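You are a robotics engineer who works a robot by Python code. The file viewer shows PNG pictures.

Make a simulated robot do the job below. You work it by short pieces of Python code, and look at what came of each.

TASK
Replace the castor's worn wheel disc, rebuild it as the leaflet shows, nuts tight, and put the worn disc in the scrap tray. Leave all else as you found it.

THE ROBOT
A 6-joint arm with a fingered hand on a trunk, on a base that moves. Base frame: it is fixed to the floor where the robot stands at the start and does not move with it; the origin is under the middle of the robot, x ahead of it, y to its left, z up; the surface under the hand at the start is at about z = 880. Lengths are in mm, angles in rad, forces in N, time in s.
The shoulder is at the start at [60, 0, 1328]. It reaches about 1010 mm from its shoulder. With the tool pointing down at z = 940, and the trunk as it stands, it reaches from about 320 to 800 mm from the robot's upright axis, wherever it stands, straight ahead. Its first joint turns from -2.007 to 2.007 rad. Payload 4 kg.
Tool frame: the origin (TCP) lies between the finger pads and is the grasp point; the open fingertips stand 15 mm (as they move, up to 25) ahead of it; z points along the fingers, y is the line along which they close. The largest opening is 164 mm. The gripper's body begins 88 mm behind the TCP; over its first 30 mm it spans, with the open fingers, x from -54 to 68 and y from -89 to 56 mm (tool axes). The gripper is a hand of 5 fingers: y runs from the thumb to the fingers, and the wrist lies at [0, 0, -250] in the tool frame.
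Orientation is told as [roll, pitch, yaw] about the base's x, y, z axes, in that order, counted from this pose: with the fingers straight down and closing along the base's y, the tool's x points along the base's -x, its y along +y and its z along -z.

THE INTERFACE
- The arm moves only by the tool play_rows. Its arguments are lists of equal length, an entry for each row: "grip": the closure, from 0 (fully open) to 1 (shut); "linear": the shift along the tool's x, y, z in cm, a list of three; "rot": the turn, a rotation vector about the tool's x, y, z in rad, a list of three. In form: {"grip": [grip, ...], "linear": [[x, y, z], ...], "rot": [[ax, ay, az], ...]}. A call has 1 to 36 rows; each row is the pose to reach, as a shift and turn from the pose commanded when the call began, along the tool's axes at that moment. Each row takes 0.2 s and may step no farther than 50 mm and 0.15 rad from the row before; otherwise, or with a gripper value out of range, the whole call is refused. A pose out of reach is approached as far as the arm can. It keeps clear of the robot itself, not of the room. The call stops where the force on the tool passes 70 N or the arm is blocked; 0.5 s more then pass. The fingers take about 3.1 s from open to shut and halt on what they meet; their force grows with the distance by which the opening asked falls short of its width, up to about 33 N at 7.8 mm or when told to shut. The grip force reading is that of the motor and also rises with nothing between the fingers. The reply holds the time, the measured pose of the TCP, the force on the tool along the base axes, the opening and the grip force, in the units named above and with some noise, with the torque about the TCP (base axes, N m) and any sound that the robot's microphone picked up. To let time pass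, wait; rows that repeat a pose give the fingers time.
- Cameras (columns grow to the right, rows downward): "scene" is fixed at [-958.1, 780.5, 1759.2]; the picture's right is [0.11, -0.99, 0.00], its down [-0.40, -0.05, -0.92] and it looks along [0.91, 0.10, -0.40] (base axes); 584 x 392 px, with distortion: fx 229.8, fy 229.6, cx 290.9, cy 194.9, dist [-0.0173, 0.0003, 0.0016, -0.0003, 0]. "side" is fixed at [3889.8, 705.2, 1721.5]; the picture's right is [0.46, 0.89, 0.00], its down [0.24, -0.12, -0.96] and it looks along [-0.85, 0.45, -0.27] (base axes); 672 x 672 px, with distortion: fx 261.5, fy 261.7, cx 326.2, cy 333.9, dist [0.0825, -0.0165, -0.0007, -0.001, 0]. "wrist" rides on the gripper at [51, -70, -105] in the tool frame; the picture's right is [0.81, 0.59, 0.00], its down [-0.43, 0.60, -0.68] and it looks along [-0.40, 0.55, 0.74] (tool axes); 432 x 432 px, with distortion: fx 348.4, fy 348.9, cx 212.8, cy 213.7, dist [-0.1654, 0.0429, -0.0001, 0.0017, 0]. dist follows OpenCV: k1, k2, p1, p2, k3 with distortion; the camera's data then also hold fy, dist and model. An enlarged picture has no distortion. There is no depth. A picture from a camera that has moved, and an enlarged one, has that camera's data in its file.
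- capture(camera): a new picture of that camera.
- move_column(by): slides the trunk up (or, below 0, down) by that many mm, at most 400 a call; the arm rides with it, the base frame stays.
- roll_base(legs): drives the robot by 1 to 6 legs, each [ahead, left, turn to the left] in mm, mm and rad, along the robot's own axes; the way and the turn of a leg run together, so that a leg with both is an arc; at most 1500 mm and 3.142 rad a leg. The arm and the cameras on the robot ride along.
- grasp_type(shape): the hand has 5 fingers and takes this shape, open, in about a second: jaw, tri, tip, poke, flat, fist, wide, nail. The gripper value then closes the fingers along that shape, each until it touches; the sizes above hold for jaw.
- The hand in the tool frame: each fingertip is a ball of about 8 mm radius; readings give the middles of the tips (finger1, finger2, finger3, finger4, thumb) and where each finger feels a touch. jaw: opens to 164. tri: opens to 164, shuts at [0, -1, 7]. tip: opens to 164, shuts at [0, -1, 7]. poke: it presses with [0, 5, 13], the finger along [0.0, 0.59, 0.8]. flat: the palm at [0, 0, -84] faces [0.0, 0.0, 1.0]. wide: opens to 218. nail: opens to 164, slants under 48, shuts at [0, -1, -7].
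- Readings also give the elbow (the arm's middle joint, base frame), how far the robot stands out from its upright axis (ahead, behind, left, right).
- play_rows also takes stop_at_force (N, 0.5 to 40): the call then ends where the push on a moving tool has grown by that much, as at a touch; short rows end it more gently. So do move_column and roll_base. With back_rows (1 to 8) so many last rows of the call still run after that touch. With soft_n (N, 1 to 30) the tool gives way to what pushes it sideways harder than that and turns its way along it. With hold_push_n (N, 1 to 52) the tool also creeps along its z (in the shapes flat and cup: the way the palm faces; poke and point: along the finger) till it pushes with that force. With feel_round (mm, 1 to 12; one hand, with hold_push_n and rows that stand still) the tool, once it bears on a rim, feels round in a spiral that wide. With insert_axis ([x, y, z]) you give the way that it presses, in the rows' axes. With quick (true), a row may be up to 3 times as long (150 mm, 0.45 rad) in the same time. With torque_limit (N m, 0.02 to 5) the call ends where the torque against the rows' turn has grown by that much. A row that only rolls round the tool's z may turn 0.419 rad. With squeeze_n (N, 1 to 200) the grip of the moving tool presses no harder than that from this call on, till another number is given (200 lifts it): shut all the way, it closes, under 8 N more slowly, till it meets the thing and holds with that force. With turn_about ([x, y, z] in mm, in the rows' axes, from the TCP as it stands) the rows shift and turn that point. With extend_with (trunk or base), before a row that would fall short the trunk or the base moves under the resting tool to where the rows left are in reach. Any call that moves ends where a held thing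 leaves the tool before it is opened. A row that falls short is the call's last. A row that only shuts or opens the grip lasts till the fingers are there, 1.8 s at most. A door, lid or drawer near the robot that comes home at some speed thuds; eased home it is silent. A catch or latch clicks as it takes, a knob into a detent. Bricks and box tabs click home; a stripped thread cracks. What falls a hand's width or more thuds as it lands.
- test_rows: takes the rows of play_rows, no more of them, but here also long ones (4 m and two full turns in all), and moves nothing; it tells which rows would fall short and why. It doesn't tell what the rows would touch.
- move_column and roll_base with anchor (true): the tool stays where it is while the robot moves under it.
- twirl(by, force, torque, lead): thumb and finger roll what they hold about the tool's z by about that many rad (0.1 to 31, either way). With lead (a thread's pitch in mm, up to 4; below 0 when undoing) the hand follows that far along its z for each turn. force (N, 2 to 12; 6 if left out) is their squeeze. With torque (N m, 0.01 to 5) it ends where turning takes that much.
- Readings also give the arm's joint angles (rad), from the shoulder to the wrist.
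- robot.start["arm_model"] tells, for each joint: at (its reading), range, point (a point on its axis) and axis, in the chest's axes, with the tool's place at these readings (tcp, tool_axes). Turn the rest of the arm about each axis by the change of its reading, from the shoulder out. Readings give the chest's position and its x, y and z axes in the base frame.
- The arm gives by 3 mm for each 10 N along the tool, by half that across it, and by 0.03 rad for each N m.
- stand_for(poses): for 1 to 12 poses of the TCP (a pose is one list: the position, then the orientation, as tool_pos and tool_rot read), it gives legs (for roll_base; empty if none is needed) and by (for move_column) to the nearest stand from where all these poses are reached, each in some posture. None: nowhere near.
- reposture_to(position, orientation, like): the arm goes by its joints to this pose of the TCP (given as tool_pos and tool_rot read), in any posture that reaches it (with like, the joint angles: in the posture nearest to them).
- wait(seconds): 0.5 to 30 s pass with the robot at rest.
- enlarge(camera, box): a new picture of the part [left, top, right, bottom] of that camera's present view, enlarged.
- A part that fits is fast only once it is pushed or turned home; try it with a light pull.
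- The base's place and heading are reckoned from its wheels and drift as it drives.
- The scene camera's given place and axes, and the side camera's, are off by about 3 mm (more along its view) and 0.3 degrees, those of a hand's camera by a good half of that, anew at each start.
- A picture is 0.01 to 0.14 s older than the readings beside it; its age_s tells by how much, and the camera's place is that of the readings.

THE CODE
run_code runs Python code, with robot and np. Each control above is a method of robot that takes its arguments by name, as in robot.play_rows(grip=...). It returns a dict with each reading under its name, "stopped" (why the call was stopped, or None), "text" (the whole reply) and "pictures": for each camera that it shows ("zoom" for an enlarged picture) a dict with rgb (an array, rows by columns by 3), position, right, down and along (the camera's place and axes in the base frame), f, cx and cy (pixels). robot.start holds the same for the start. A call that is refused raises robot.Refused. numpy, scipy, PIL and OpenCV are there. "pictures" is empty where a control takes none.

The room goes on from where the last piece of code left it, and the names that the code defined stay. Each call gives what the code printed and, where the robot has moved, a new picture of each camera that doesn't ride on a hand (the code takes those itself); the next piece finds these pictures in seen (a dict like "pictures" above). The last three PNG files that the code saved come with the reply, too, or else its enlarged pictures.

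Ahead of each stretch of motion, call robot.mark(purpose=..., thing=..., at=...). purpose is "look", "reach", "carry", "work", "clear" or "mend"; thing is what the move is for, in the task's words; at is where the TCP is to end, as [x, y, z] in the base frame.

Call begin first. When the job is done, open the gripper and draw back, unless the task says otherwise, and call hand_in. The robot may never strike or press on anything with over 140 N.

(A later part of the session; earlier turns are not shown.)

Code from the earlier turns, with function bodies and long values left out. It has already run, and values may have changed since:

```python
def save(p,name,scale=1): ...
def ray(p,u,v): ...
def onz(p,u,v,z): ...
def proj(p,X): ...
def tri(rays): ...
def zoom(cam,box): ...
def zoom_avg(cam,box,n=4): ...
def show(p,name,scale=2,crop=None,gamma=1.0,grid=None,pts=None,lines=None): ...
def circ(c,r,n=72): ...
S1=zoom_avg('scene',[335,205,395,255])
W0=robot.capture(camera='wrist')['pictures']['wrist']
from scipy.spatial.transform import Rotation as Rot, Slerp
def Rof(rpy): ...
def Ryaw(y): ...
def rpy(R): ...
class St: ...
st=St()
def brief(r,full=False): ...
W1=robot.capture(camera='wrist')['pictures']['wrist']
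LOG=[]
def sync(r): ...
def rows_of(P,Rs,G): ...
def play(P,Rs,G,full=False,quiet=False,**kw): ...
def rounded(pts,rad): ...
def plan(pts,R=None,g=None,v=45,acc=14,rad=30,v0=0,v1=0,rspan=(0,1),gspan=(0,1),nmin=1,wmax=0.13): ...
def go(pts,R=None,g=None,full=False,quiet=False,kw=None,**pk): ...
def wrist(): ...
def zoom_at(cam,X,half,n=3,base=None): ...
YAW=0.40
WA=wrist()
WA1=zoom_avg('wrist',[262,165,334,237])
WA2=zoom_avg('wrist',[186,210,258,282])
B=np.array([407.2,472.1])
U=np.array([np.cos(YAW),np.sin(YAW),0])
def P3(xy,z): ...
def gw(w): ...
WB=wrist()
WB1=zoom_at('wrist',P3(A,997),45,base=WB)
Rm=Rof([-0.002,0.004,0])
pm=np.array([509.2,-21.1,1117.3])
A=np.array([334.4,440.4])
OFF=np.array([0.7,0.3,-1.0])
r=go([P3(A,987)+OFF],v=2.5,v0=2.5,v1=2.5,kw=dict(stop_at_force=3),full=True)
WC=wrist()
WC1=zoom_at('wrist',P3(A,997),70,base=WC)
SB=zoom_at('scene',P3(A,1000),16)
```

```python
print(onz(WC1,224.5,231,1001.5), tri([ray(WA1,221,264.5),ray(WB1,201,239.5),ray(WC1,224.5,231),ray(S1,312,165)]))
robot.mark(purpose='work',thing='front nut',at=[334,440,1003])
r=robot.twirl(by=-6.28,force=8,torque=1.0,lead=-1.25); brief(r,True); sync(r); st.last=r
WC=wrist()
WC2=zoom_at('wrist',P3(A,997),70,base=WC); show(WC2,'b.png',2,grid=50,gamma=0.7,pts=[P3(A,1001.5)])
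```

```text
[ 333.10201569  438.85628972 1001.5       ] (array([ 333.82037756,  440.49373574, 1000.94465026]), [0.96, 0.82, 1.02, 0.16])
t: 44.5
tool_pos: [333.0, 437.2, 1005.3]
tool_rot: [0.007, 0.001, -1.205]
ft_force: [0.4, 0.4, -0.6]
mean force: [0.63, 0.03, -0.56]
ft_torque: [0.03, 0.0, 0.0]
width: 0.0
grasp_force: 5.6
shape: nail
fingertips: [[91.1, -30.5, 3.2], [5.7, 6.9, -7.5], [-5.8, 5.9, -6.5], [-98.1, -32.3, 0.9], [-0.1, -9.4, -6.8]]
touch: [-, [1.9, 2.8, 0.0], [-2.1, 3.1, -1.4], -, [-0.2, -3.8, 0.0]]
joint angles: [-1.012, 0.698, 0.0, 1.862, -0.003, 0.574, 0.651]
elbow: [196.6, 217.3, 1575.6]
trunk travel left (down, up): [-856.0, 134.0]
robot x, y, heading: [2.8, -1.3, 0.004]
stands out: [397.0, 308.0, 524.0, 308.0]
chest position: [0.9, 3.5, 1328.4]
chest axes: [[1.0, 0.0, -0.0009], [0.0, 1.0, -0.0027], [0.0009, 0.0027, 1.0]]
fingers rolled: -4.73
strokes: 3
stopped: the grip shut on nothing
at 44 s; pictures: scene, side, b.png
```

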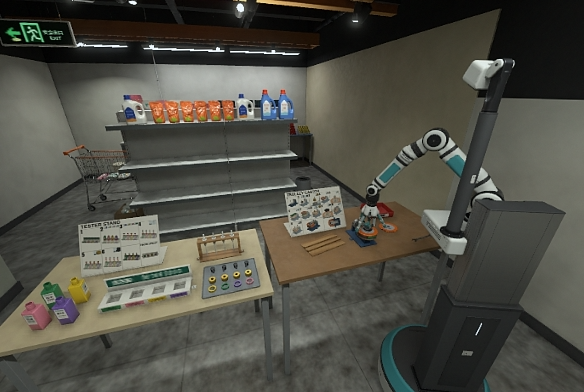

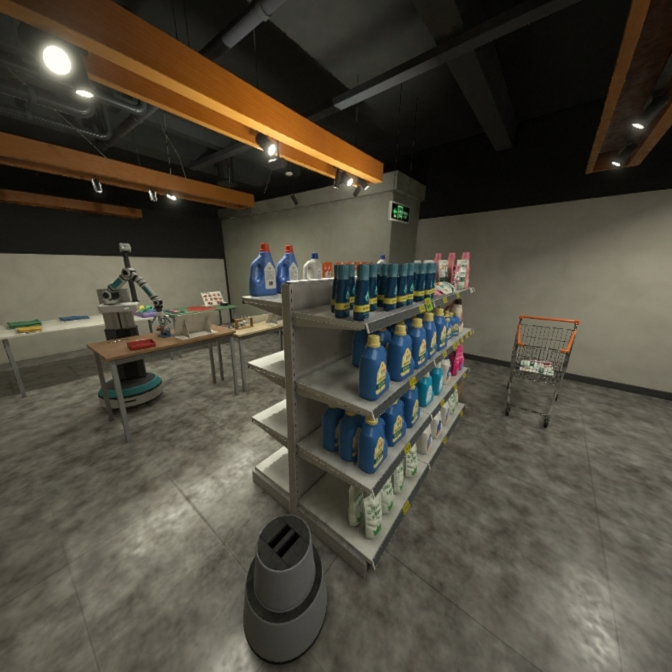

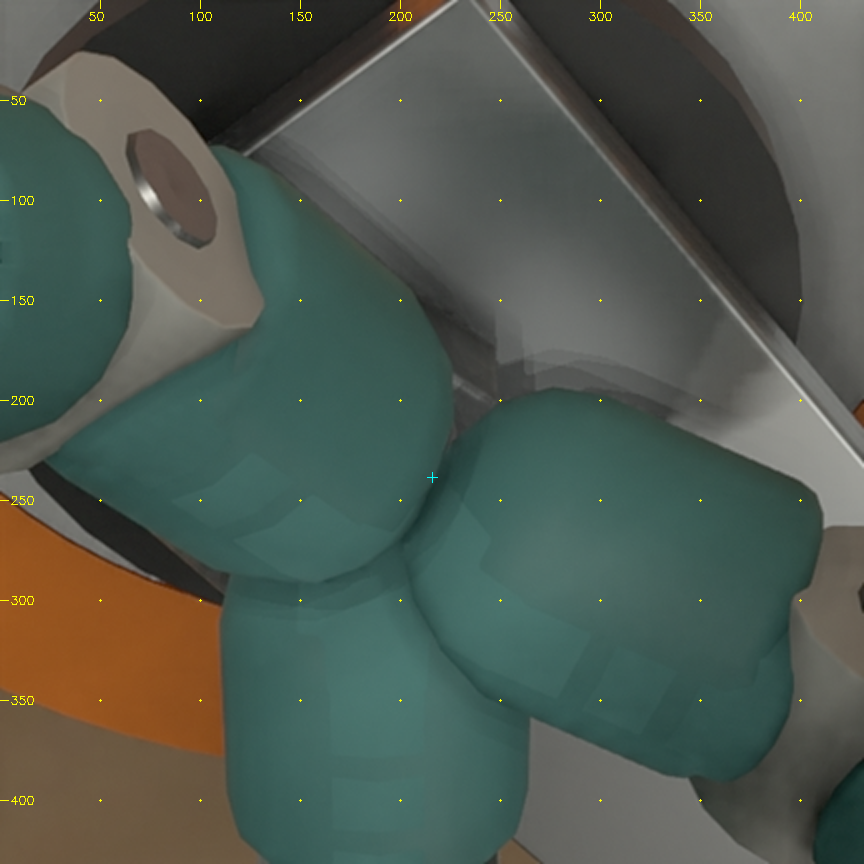

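```python
def sph(p,c,r):
    o=np.array(p['position']); d=np.array(c)-o; L=np.linalg.norm(d); d/=L
    a=np.cross(d,[0,0,1.]); a/=np.linalg.norm(a); b=np.cross(d,a); t=np.linspace(0,2*np.pi,60)
    rr=r*np.sqrt(1-(r/L)**2); cc=np.array(c)-d*r*r/L
    return cc+rr*(np.outer(np.cos(t),a)+np.outer(np.sin(t),b))
Rm=Rof([0,0.002,0.396]); pm=np.array([333.0,439.9,994.4])
tips=[pm+Rm@np.array(t) for t in ([10.6,13.0,-7.6],[-9.8,12.5,-7.8],[-0.5,-17.2,-7.1])]
show(WC1,'a.png',2,grid=50,gamma=0.7,lines=[sph(WC1,t,8) for t in tips])
print(WC1['f'],Rm.T@(WC1['position']-pm))
SB=zoom_at('scene',P3(A,1010),16); show(SB,'b.png',2,grid=50,gamma=0.7)
SD=zoom_at('side',P3(A,1010),12); show(SD,'c.png',1.5,grid=50,gamma=0.7)
```

```text
1057.6 [  50.03037061  -69.1321293  -104.10014753]
at 44 s; pictures: a.png, b.png, c.png
```

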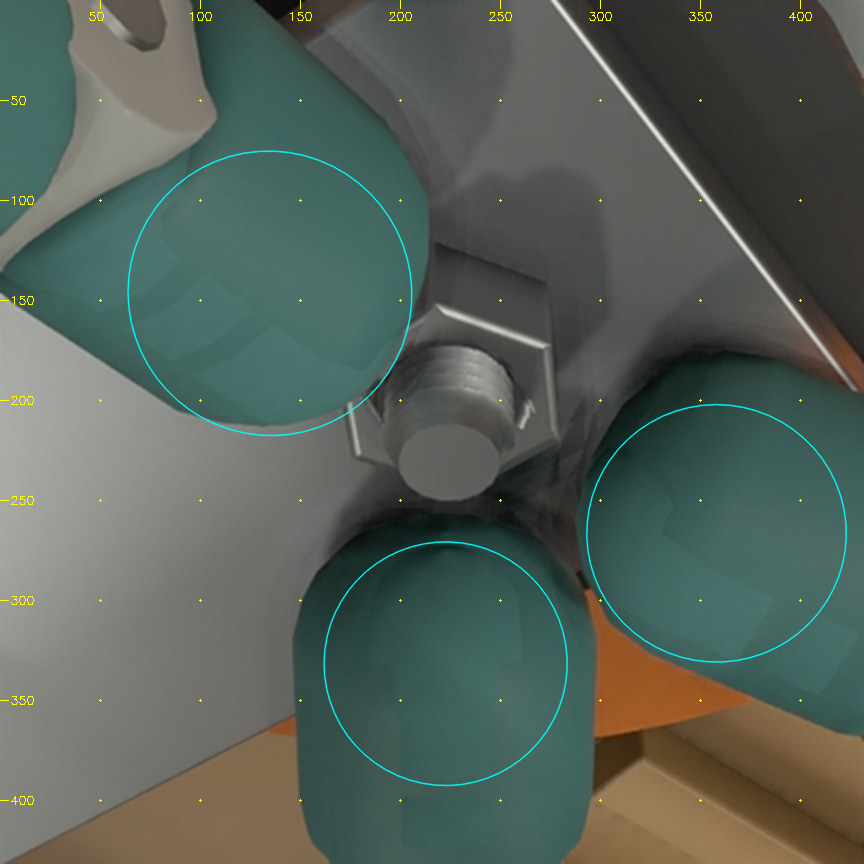

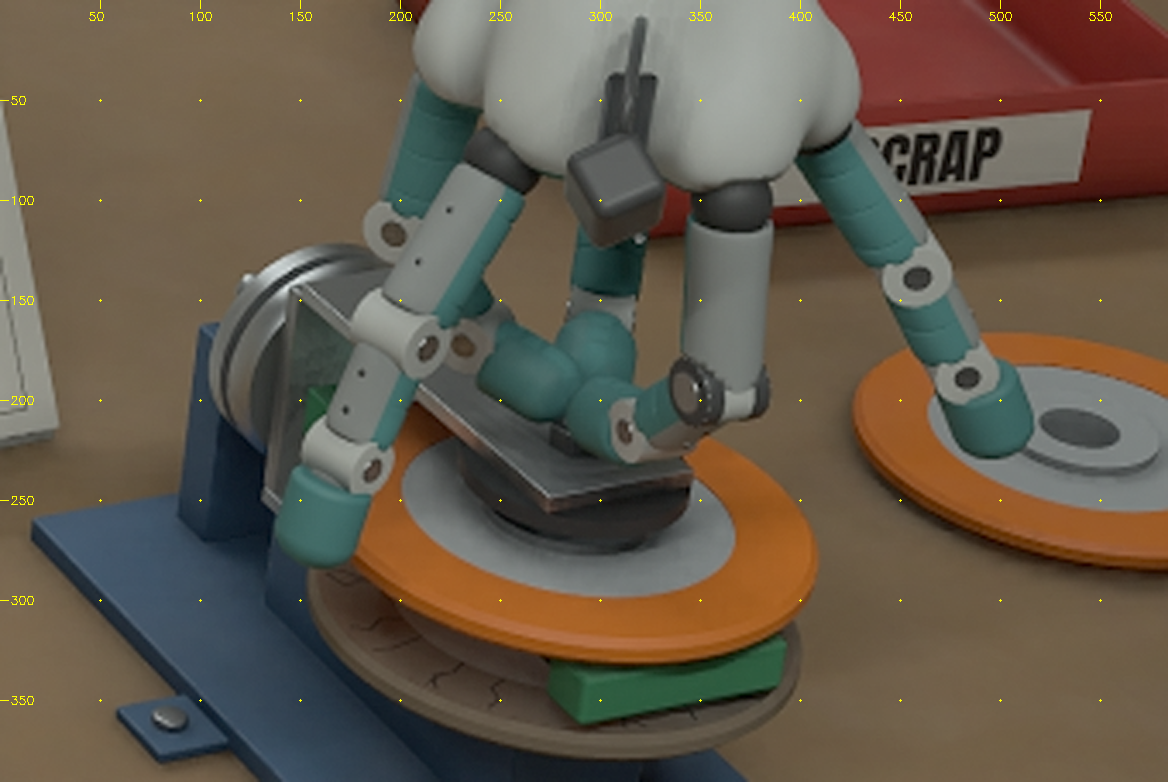

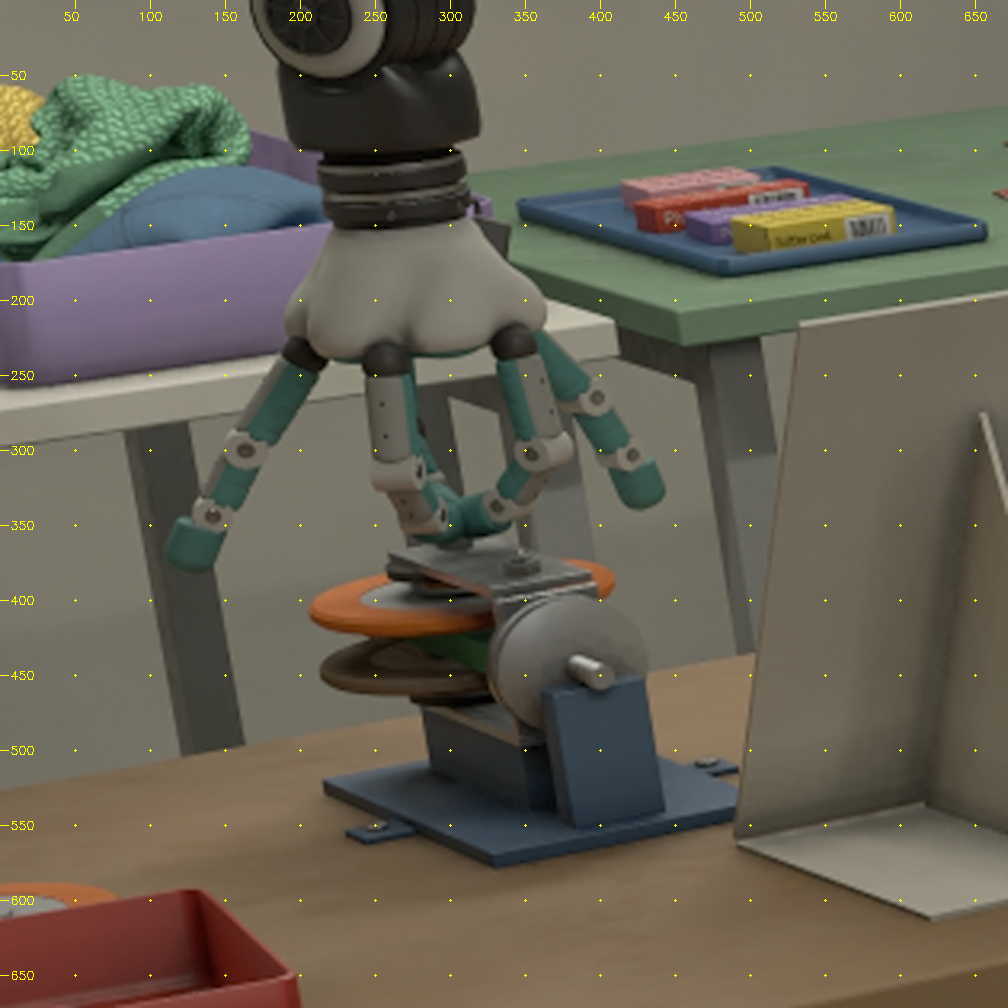

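```python
st.g=1.0
robot.mark(purpose='mend',thing='front nut',at=[334,440,1006])
r=play([st.p+np.array([0.3,1.5,0.5]),st.p+np.array([0.6,2.8,0.7])],[st.R]*2,[0.86,0.86],full=True)
WD=wrist(); show(WD,'a.png',2,grid=50,gamma=0.7,pts=[P3(A,1001.5),P3(B,1001.5)])
WD1=zoom_at('wrist',P3(A,997),50,base=WD); show(WD1,'b.png',2,grid=50,gamma=0.7,pts=[P3(A,1001.5)])
```

```text
t: 45.3
tool_pos: [332.5, 440.8, 1006.6]
tool_rot: [0.007, 0.001, -1.203]
ft_force: [0.1, 0.0, -0.2]
ft_torque: [0.03, -0.02, 0.04]
width: 4.4
grasp_force: 0.0
shape: nail
fingertips: [[91.1, -30.5, 3.2], [7.5, 7.1, -6.9], [-7.1, 7.7, -6.2], [-98.1, -32.3, 0.9], [1.1, -10.8, -6.8]]
joint angles: [-1.016, 0.698, 0.0, 1.857, -0.003, 0.579, 0.653]
elbow: [194.3, 217.1, 1573.8]
joints allow a turn about the tool's z of: [2.269, -3.665]
trunk travel left (down, up): [-856.0, 134.0]
robot x, y, heading: [2.8, -1.3, 0.004]
stands out: [398.0, 308.0, 527.0, 308.0]
chest position: [0.8, 3.6, 1328.4]
chest axes: [[1.0, 0.0, -0.0008], [0.0, 1.0, -0.0027], [0.0008, 0.0027, 1.0]]
at 46 s; pictures: scene, side, a.png, b.png
```

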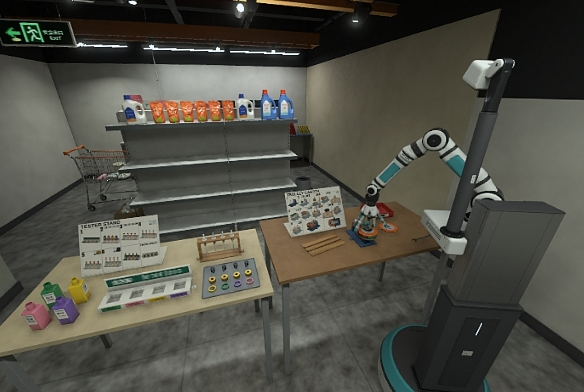

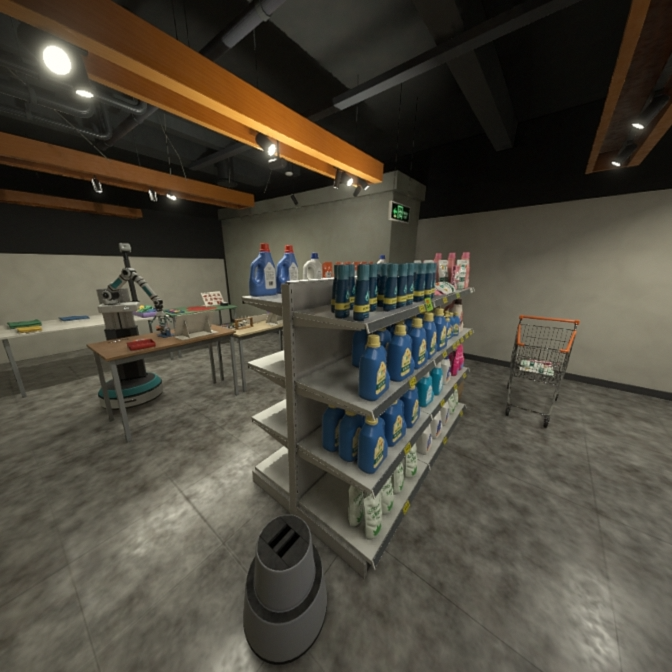

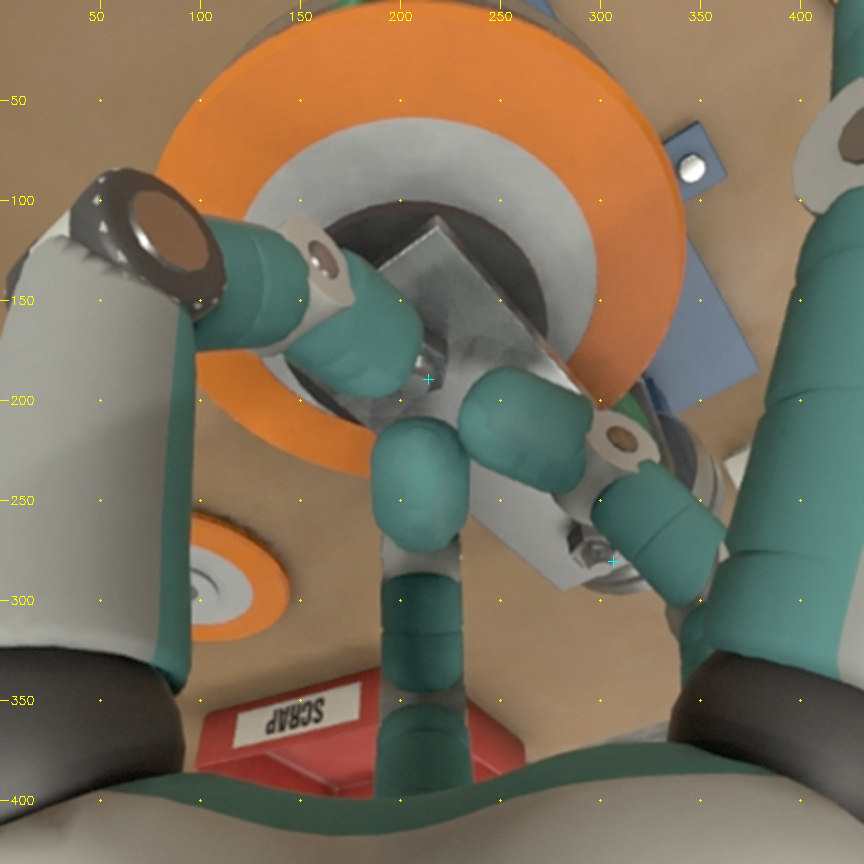

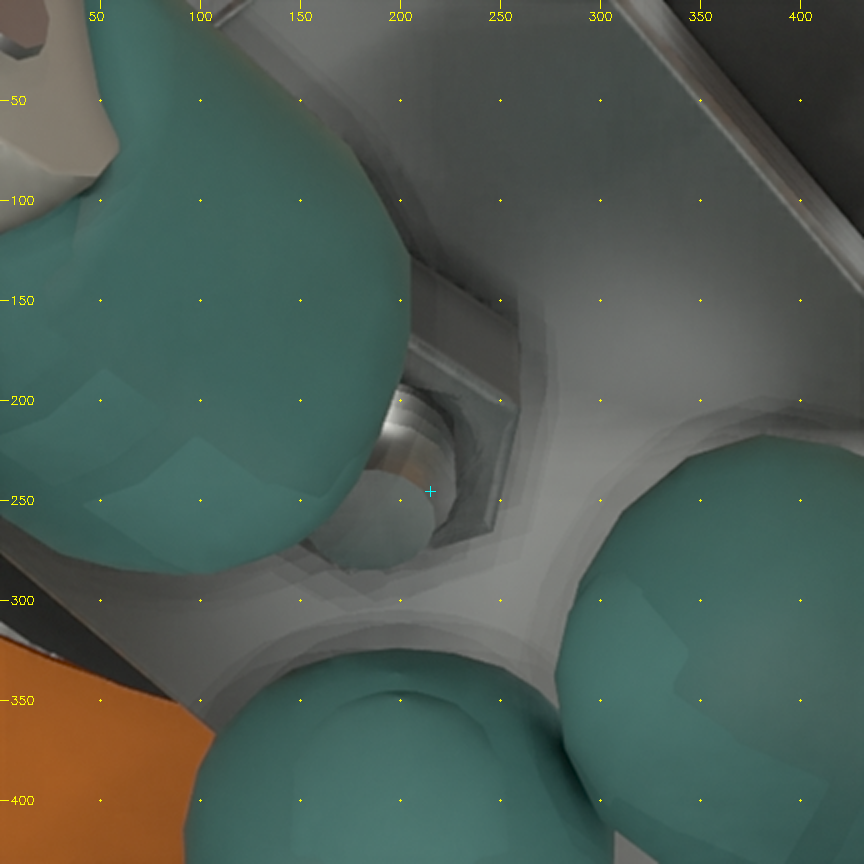

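```python
def angs(p,tipuv,uvs,dz=-5.0,ztip=1001.5):
    c=onz(p,*tipuv,ztip); out=[]
    for uv in uvs:
        q=onz(p,*uv,ztip+dz)-c; out.append((round(np.degrees(np.arctan2(q[1],q[0])),1),round(np.degrees(np.arctan2(q[1],q[0]))%60,1),round(np.hypot(q[0],q[1]),2)))
    return c.round(2),out
print(angs(WB1,(201,239.5),[(193,135),(265,164),(272,233),(209,272),(139,245)]))
print(angs(WC1,(224.5,231),[(219,152),(274,172),(279,219),(177,228)]))
print(angs(WD1,(184,259),[(258,203),(246,266)]))
WD=wrist(); print(WD['position'],WD1['position'])
WD2=zoom_at('wrist',P3(A,997),36,base=WD); show(WD2,'b.png',2,grid=50,gamma=0.55,pts=[P3(A,1001.5)])
WD3=zoom_at('wrist',P3(B,997),36,base=WD); show(WD3,'c.png',2,grid=50,gamma=0.55,pts=[P3(B,1001.5)])
SB=zoom_at('scene',P3(A,1010),16); show(SB,'a.png',2,grid=50,gamma=0.7)
```

```text
(array([ 334.56,  440.21, 1001.5 ]), [(np.float64(-98.1), np.float64(21.9), np.float64(8.16)), (np.float64(-153.1), np.float64(26.9), np.float64(7.85)), (np.float64(146.4), np.float64(26.4), np.float64(7.32)), (np.float64(82.9), np.float64(22.9), np.float64(7.13)), (np.float64(19.7), np.float64(19.7), np.float64(7.22))])
(array([ 333.1 ,  438.86, 1001.5 ]), [(np.float64(-98.5), np.float64(21.5), np.float64(8.21)), (np.float64(-152.5), np.float64(27.5), np.float64(7.93)), (np.float64(148.2), np.float64(28.2), np.float64(7.26)), (np.float64(19.1), np.float64(19.1), np.float64(7.17))])
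(array([ 335.24,  437.14, 1001.5 ]), [(np.float64(96.7), np.float64(36.7), np.float64(7.68)), (np.float64(35.4), np.float64(35.4), np.float64(7.91))])
[ 248.7  462.6 1111.1] [ 248.7  462.6 1111.1]
at 46 s; pictures: b.png, c.png, a.png
```

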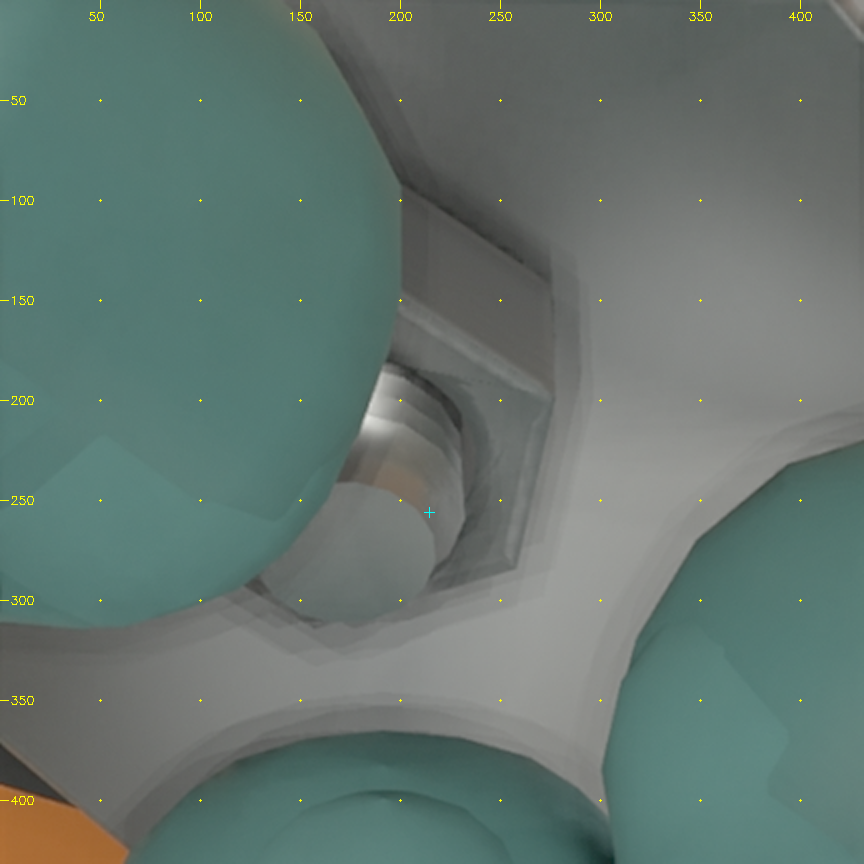

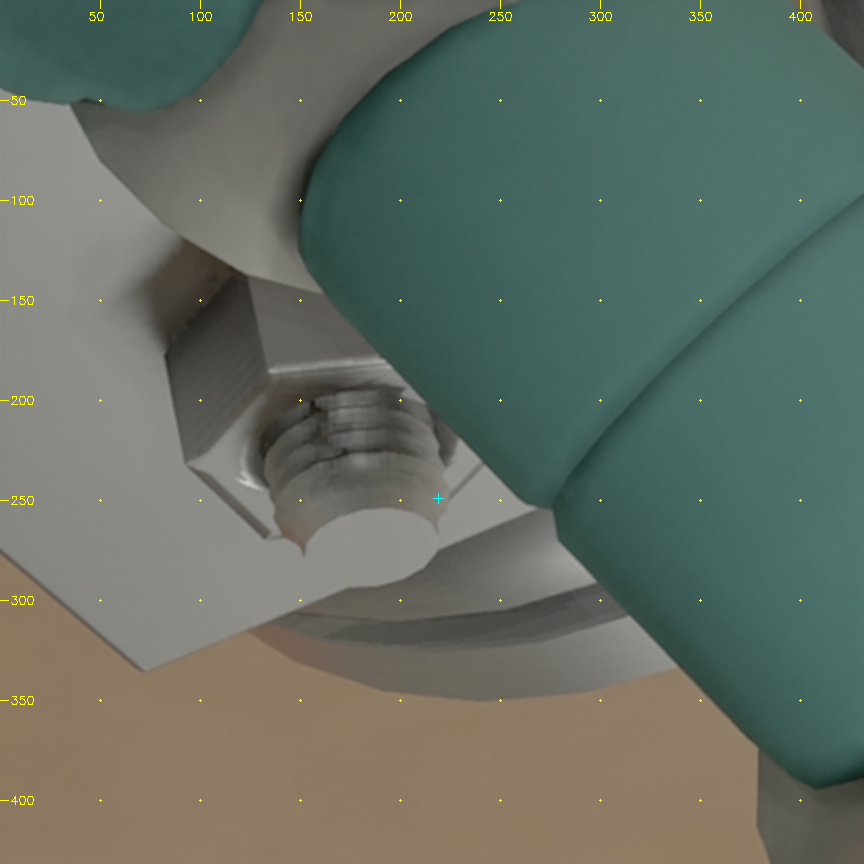

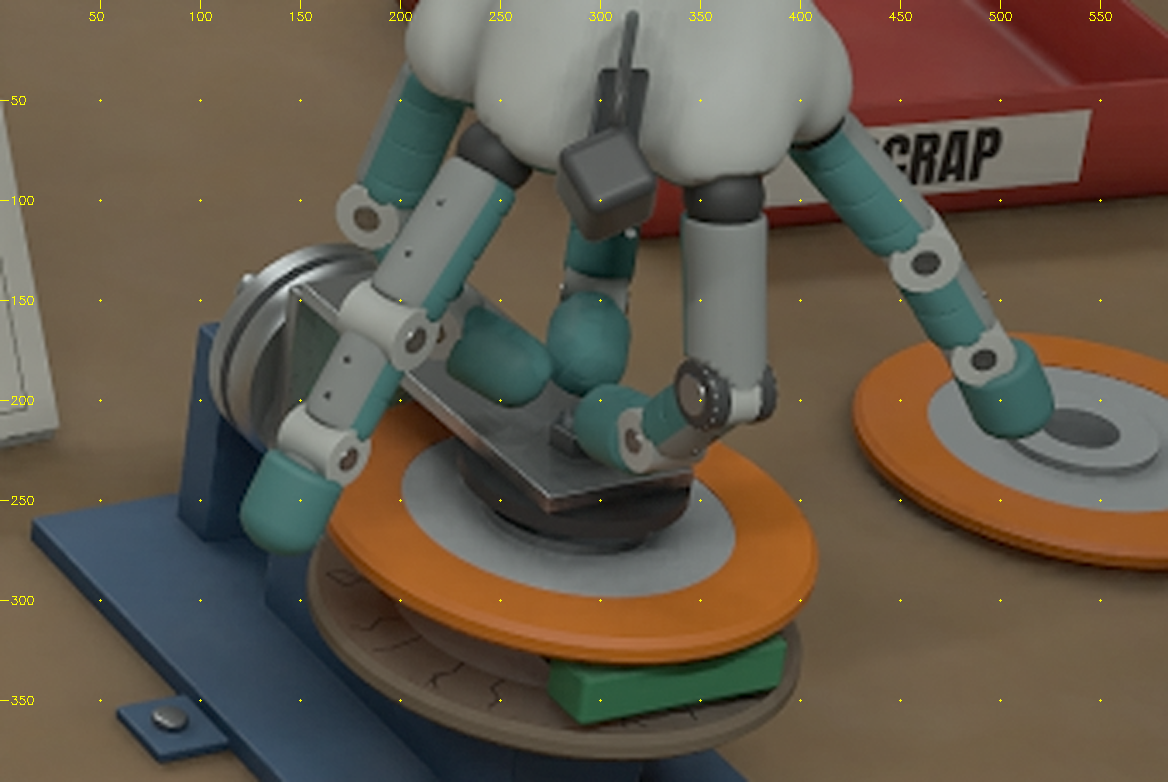

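```python
def fixcam(p,back=3.5):
    q=dict(p); q['position']=np.array(p['position'])-back*np.array(p['along']); return q
R_=[ray(fixcam(WA1),221,264.5),ray(fixcam(WB1),201,239.5),ray(fixcam(WC1),224.5,231),ray(fixcam(WD1),184,259)]
print(tri(R_)); print(tri([ray(fixcam(WA2),215,261.5),ray(fixcam(WD3),186,273.5)]))
A=np.array([333.3,437.7]); B=A+80*U[:2]
st.p=np.array([332.8,440.4,1006.3]); st.R=Rof([0.007,0.001,-1.204])
robot.mark(purpose='reach',thing='front nut',at=[333.3,437.7,994.5])
go([P3(A,1005),P3(A,999)],Ryaw(-0.42),g=0.87,v1=3,rad=4,rspan=(0,0.9))
r=go([P3(A,991)],v=2,v0=2,v1=2,kw=dict(stop_at_force=2),full=True)
WE=wrist()
WE1=zoom_at('wrist',P3(A,1000),60,base=WE); show(fixcam(WE1),'b.png',2,grid=50,gamma=0.6,pts=[P3(A,1004.5)])
```

```text
(array([ 333.11010817,  437.72563063, 1004.13157882]), [0.92, 0.9, 1.03, 0.18])
(array([ 406.44714454,  469.2819964 , 1004.90343234]), [0.24, 0.24])
t 48.2 pos [333.9, 437.9, 998.4] rot [0.001, 0.005, -0.421] F [0.5, 0.1, 0.3] T [-0.04, 0.02, 0.0] w 20.9 gf 0.0 stop None
t: 49.5
tool_pos: [333.6, 436.5, 996.1]
tool_rot: [0.001, 0.005, -0.421]
ft_force: [-0.4, 0.7, 0.4]
ft_torque: [-0.03, 0.01, 0.02]
width: 20.5
grasp_force: 0.2
shape: nail
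fingertips: [[112.3, -35.9, -11.6], [10.9, 15.2, -7.5], [-10.4, 14.7, -6.9], [-112.0, -36.7, -11.2], [0.6, -18.3, -7.1]]
touch: [-, -, [-11.9, 15.4, 0.1], -, [-0.7, -17.8, 1.0]]
joint angles: [-1.009, 0.723, 0.0, 1.85, 0.01, 0.565, -0.152]
elbow: [200.7, 221.7, 1566.0]
joints allow a turn about the tool's z of: [3.142, -2.793]
trunk travel left (down, up): [-856.0, 134.0]
robot x, y, heading: [2.8, -1.3, 0.004]
stands out: [435.0, 308.0, 511.0, 308.0]
chest position: [0.8, 3.5, 1328.4]
chest axes: [[1.0, 0.0, -0.0008], [0.0, 1.0, -0.0026], [0.0008, 0.0026, 1.0]]
stopped in row 4: the force on the tool changed by as much as was asked; the commanded pose now lies on the row's line, as far along as the tool got
at 49 s; pictures: scene, side, b.png
```

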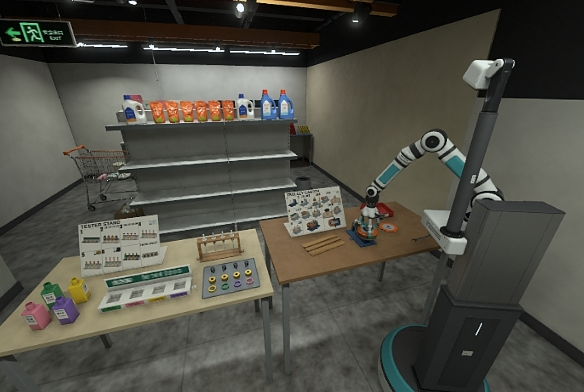

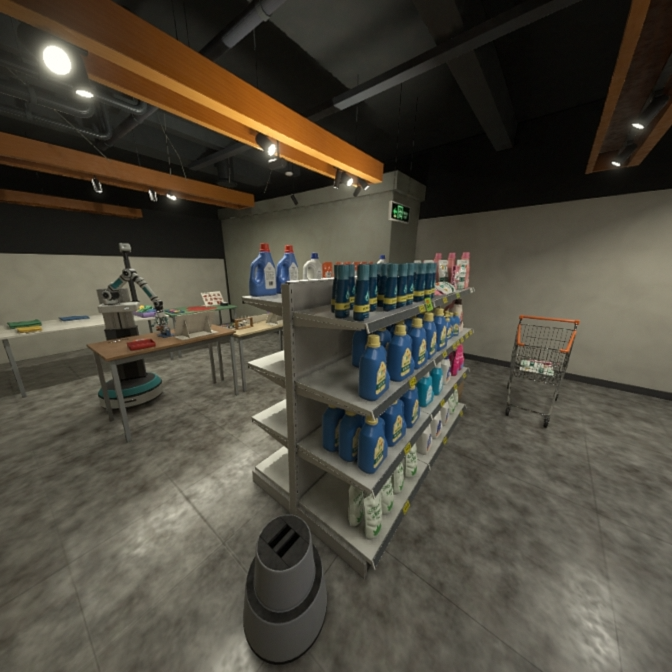

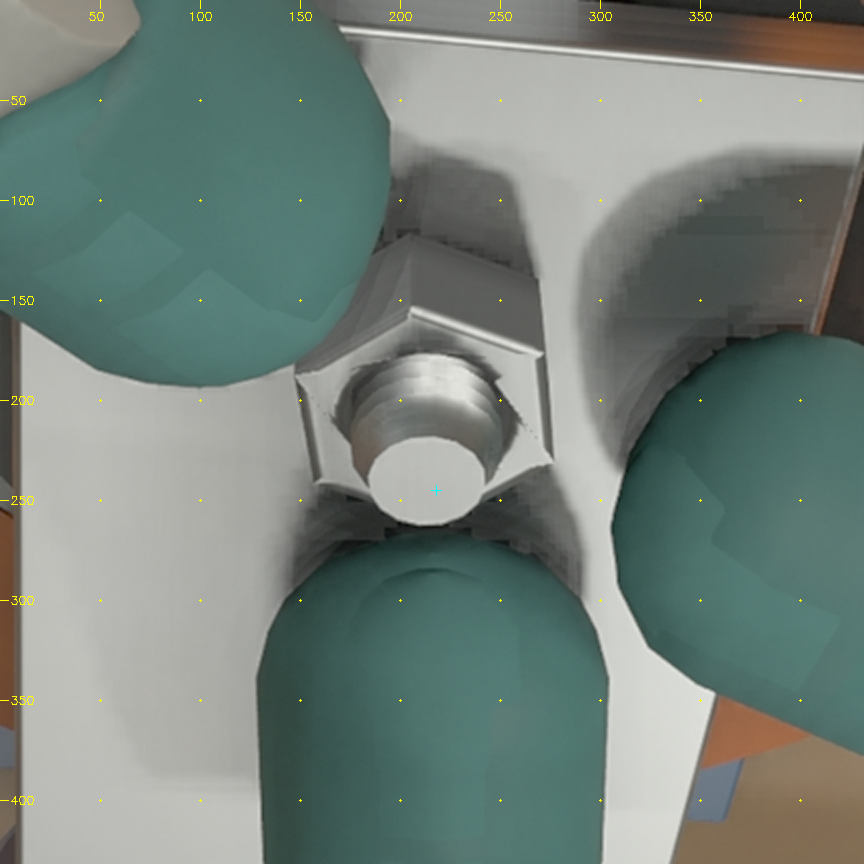

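```python
robot.mark(purpose='work',thing='front nut',at=[333.3,437.7,1003])
r=robot.twirl(by=-3.1,force=8,lead=-1.25); brief(r,True); sync(r); st.last=r
WE=wrist()
WE1=zoom_at('wrist',P3(A,1000),60,base=WE); show(fixcam(WE1),'b.png',2,grid=50,gamma=0.6,pts=[P3(A,1004.5)])
SB=zoom_at('scene',P3(A,1010),16); show(SB,'a.png',2,grid=50,gamma=0.7)
```

```text
t: 94.2
tool_pos: [332.1, 437.3, 1001.3]
tool_rot: [-0.012, 0.017, -0.233]
ft_force: [-0.3, 1.3, -1.2]
mean force: [0.07, 0.04, 0.01]
ft_torque: [-0.02, 0.02, 0.0]
width: 36.9
grasp_force: 0.0
shape: nail
fingertips: [[111.6, -37.0, -11.0], [15.8, 21.8, -6.8], [-16.2, 22.3, -7.6], [-112.4, -36.5, -10.8], [-0.2, -26.4, -8.4]]
joint angles: [-1.005, 0.714, 0.0, 1.843, 0.024, 0.599, -0.354]
elbow: [200.9, 219.9, 1568.6]
trunk travel left (down, up): [-856.0, 134.0]
robot x, y, heading: [2.8, -1.3, 0.004]
stands out: [448.0, 308.0, 514.0, 308.0]
chest position: [0.9, 3.5, 1328.4]
chest axes: [[1.0, 0.0, -0.0008], [0.0, 1.0, -0.0027], [0.0008, 0.0027, 1.0]]
fingers rolled: -3.107
strokes: 5
at 94 s; pictures: scene, side, b.png, a.png
```

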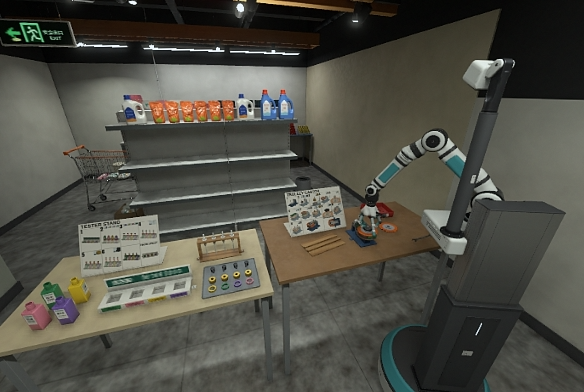

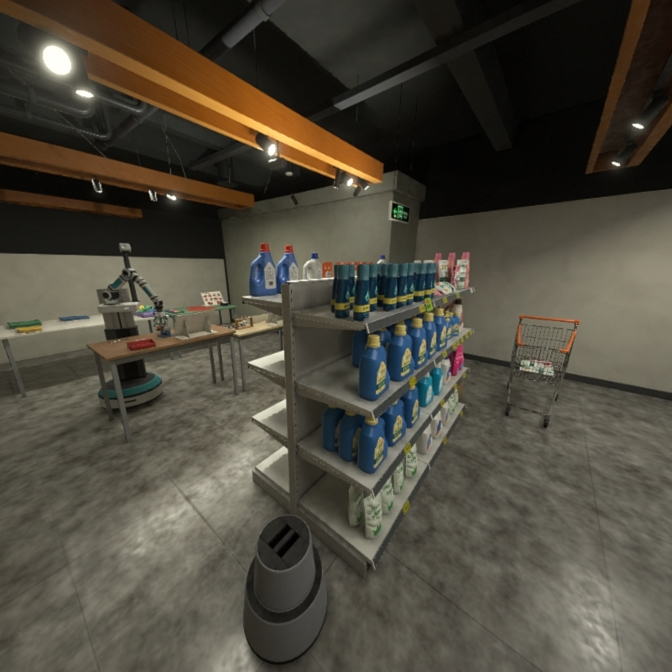

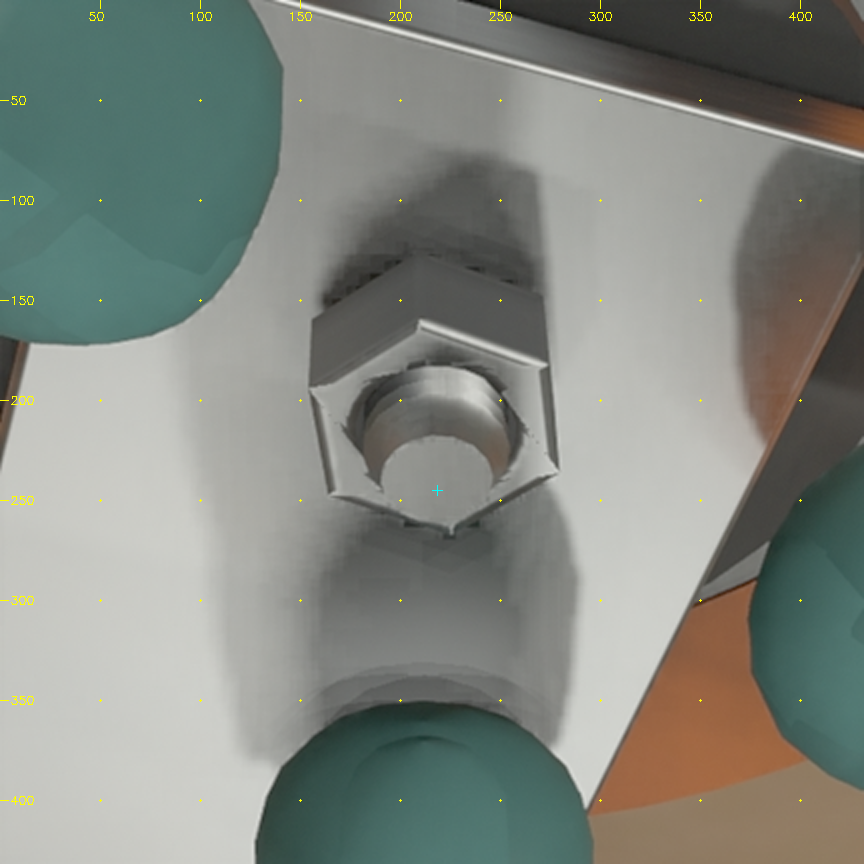

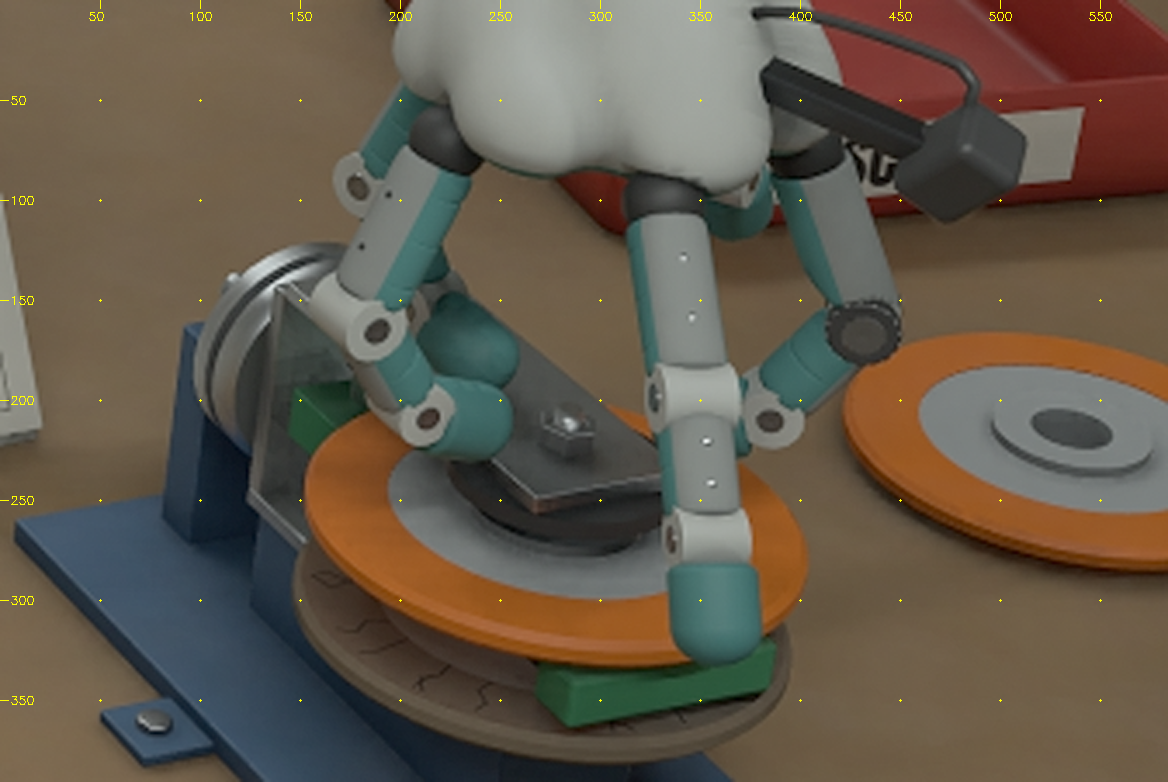

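```python
print(angs(fixcam(WE1),(218,240),[(210,161),(274,182),(279,235),(226,266),(165,247),(155,194)],dz=-3,ztip=1004.3))
def play(P,Rs,G,full=False,quiet=False,gain=0.3,**kw):
    p0=st.p.copy(); Rr0=st.R
    r=robot.play_rows(**rows_of(P,Rs,G),**kw); st.last=r; st.g=float(G[-1]); LOG.append(r['text'])
    pm=np.array(r['tool_pos'],float); Rm=Rof(r['tool_rot'])
    if 'soft_n' in kw or 'feel_round' in kw: sync(r)
    elif r['stopped']:
        Q=np.array([p0]+list(P)); RR=[Rr0]+list(Rs); best=None
        for i in range(len(Q)-1):
            rv=Rot.from_matrix(RR[i+1]@RR[i].T).as_rotvec()
            for t in np.linspace(0,1,41):
                q=Q[i]+t*(Q[i+1]-Q[i]); Rq=Rot.from_rotvec(rv*t).as_matrix()@RR[i]
                c=np.sum((q-pm)**2)+(100*Rot.from_matrix(Rq@Rm.T).magnitude())**2
                if best is None or c<best[0]: best=(c,q,Rq)
        st.p,st.R=best[1].copy(),best[2]
    elif 'hold_push_n' in kw:
        st.p=np.array(P[-1],float); st.p[2]=pm[2]-0.3*r['ft_force'][2]; st.R=Rs[-1]
    else:
        st.p=np.array(P[-1],float); st.R=Rs[-1]
        if gain and np.linalg.norm(r['ft_force'])<2.5 and r['grasp_force']<1:
            st.p=st.p+gain*(pm-st.p); st.R=Rot.from_rotvec(gain*Rot.from_matrix(Rm@st.R.T).as_rotvec()).as_matrix()@st.R
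    if not quiet: brief(r,full)
    return r
def yaw_now(): return rpy(st.R)[2]
def spin_rows(y0,y1,step=0.4,ease=True):
    d=y1-y0; L=abs(d)
    if L<1e-6: return []
    if L<=step*0.5: return [y1]
    n=int(np.ceil(L/step+1))
    w=np.ones(n); w[0]=w[-1]=0.5
    return list(y0+d*np.cumsum(w)/w.sum())
st.g=0.78
y0=yaw_now()
ys=spin_rows(y0-0.12,-2.5)
P=[P3(A,1000)]+[P3(A,z) for z in np.linspace(999,995.4,len(ys))]
Rs=[Ryaw(y0-0.12)]+[Ryaw(y) for y in ys]
r=play(P+[P[-1]],Rs+[Rs[-1]],[0.85]*len(P)+[1.0],squeeze_n=8,full=True)
WE=wrist()
WE1=zoom_at('wrist',P3(A,1000),60,base=WE); show(fixcam(WE1),'b.png',2,grid=50,gamma=0.6,pts=[P3(A,1004.3)])
SB=zoom_at('scene',P3(A,1010),16); show(SB,'a.png',2,grid=50,gamma=0.7)
```

```text
(array([ 332.93,  437.37, 1004.3 ]), [(np.float64(-133.8), np.float64(46.2), np.float64(8.53)), (np.float64(173.3), np.float64(53.3), np.float64(8.34)), (np.float64(116.3), np.float64(56.3), np.float64(7.14)), (np.float64(49.2), np.float64(49.2), np.float64(6.37)), (np.float64(-19.8), np.float64(40.2), np.float64(6.9)), (np.float64(-80.3), np.float64(39.7), np.float64(8.02))])
t: 97.6
tool_pos: [334.3, 437.9, 996.3]
tool_rot: [0.0, -0.002, -2.497]
ft_force: [-1.3, 0.5, 2.2]
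ft_torque: [-0.01, 0.0, 0.0]
width: 8.2
grasp_force: 5.8
shape: nail
fingertips: [[100.2, -33.2, 0.1], [7.5, 9.6, -7.9], [-7.9, 11.2, -7.5], [-101.7, -32.4, -2.8], [-0.7, -13.3, -7.0]]
touch: [-, [3.9, 5.0, -5.5], [-3.9, 5.5, -5.0], -, [-0.4, -7.6, -6.0]]
joint angles: [-1.009, 0.723, 0.0, 1.847, 0.003, 0.572, 1.934]
elbow: [202.7, 220.4, 1568.7]
joints allow a turn about the tool's z of: [1.047, -4.887]
trunk travel left (down, up): [-856.0, 134.0]
robot x, y, heading: [2.8, -1.3, 0.004]
stands out: [408.0, 308.0, 556.0, 308.0]
chest position: [0.6, 3.6, 1328.4]
chest axes: [[1.0, 0.0001, -0.0006], [-0.0001, 1.0, -0.0027], [0.0006, 0.0027, 1.0]]
at 98 s; pictures: scene, side, b.png, a.png
```

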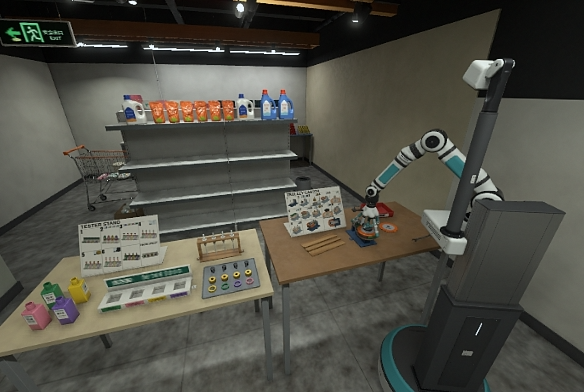

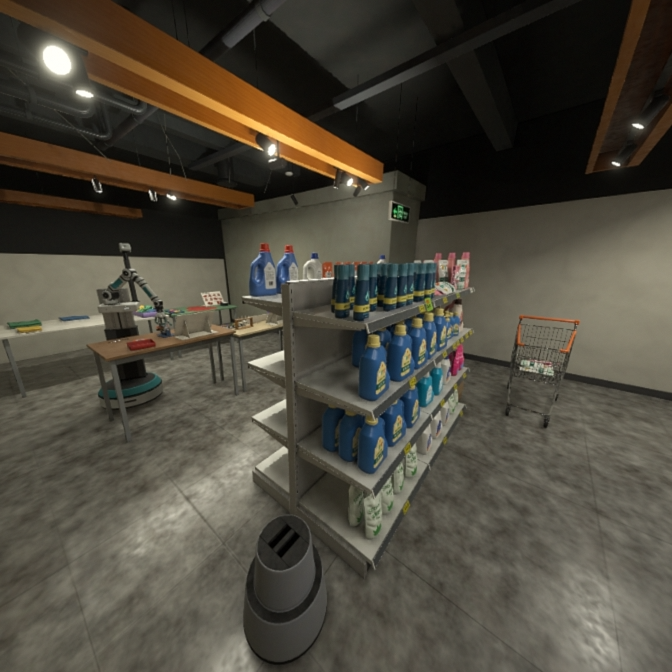

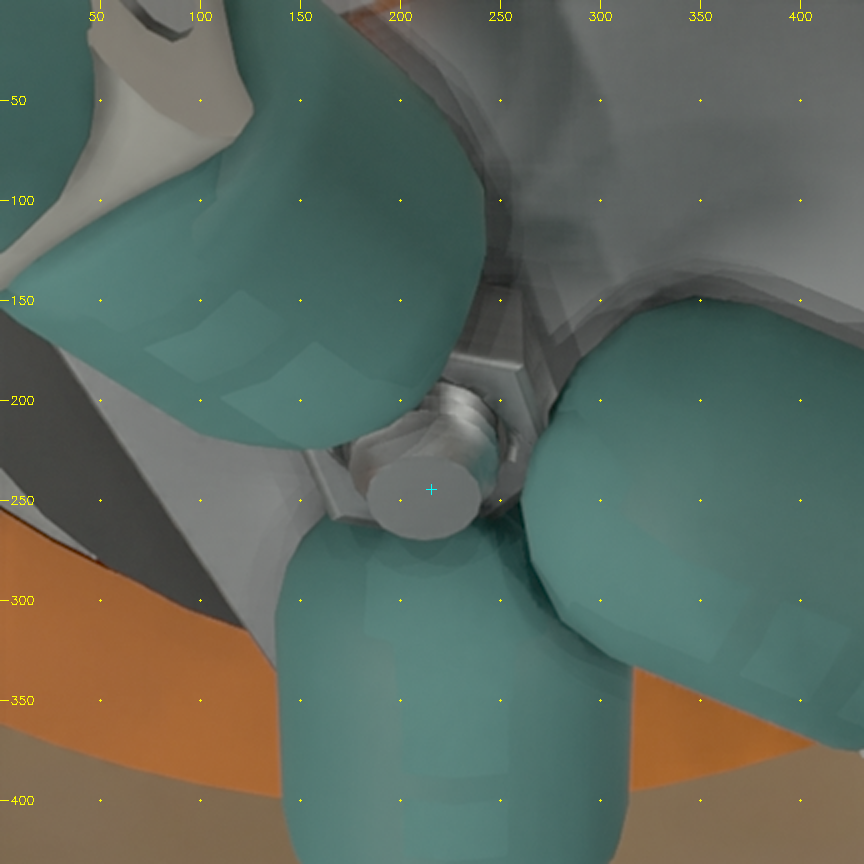

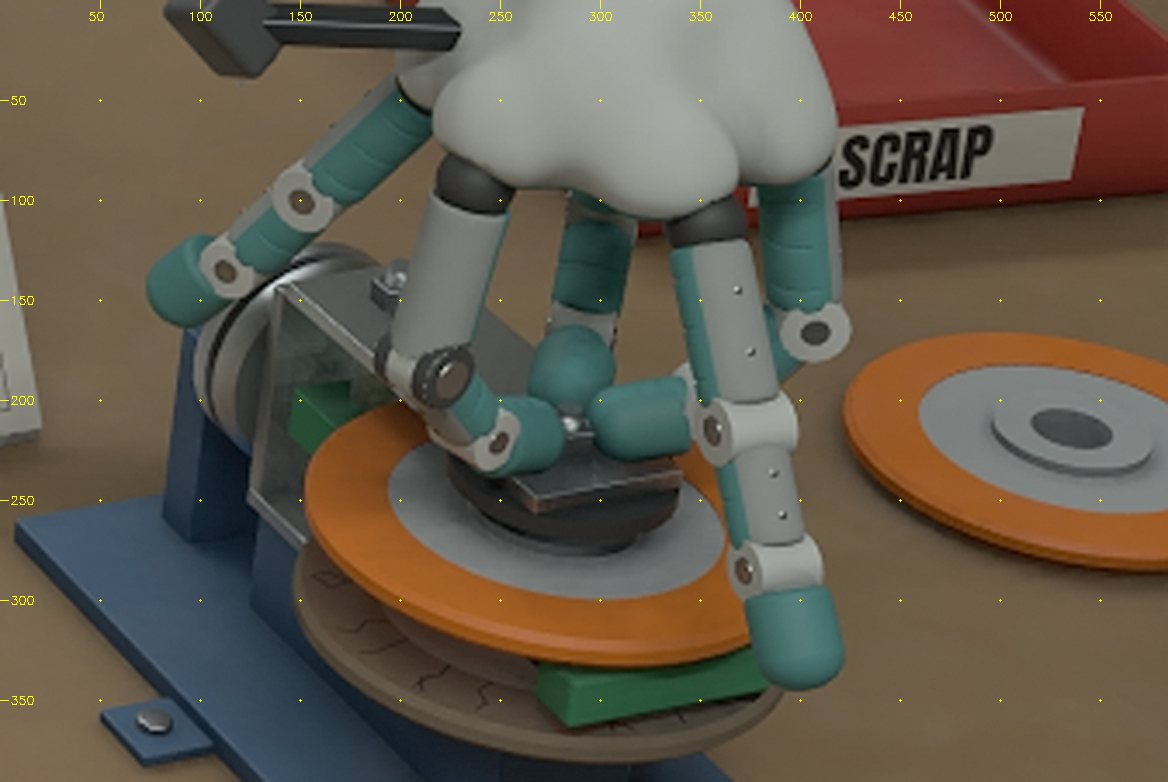

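```python
def stroke_rows(xy,z0,y0,y1,g,pitch=1.25,extra=0):
    ys=spin_rows(y0,y1)
    P=[P3(xy,z0+(y-y0)/(2*np.pi)*pitch+extra*(y-y0)/(y1-y0)) for y in ys]
    return P,[Ryaw(y) for y in ys],[g]*len(ys)
P,Rs,G=stroke_rows(st.p[:2],st.p[2],-2.5,0.25,1.0)
r=play(P,Rs,G,full=True)
WE=wrist()
WE1=zoom_at('wrist',P3(A,1000),60,base=WE); show(fixcam(WE1),'b.png',2,grid=50,gamma=0.6,pts=[P3(A,1004.3)])
```

```text
t: 99.7
tool_pos: [332.5, 437.8, 998.4]
tool_rot: [0.007, -0.003, 0.263]
ft_force: [-4.3, 1.3, 5.0]
ft_torque: [-0.01, -0.04, -0.03]
width: 8.1
grasp_force: 8.1
shape: nail
fingertips: [[95.1, -30.3, 2.8], [8.4, 9.4, -7.4], [-7.0, 10.5, -7.4], [-94.9, -31.1, 3.1], [-0.1, -11.9, -9.0]]
touch: [-, [3.6, 7.0, -2.9], [-4.3, 6.0, -3.0], -, [-0.5, -7.0, -2.0]]
joint angles: [-1.009, 0.714, 0.0, 1.859, 0.007, 0.56, -0.829]
elbow: [198.9, 219.7, 1572.5]
joints allow a turn about the tool's z of: [3.84, -2.094]
trunk travel left (down, up): [-856.0, 134.0]
robot x, y, heading: [2.8, -1.3, 0.004]
stands out: [444.0, 308.0, 504.0, 308.0]
chest position: [-0.2, 3.0, 1326.3]
chest axes: [[1.0, -0.0001, -0.0001], [0.0001, 1.0, -0.0025], [0.0001, 0.0025, 1.0]]
at 100 s; pictures: scene, side, b.png
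```

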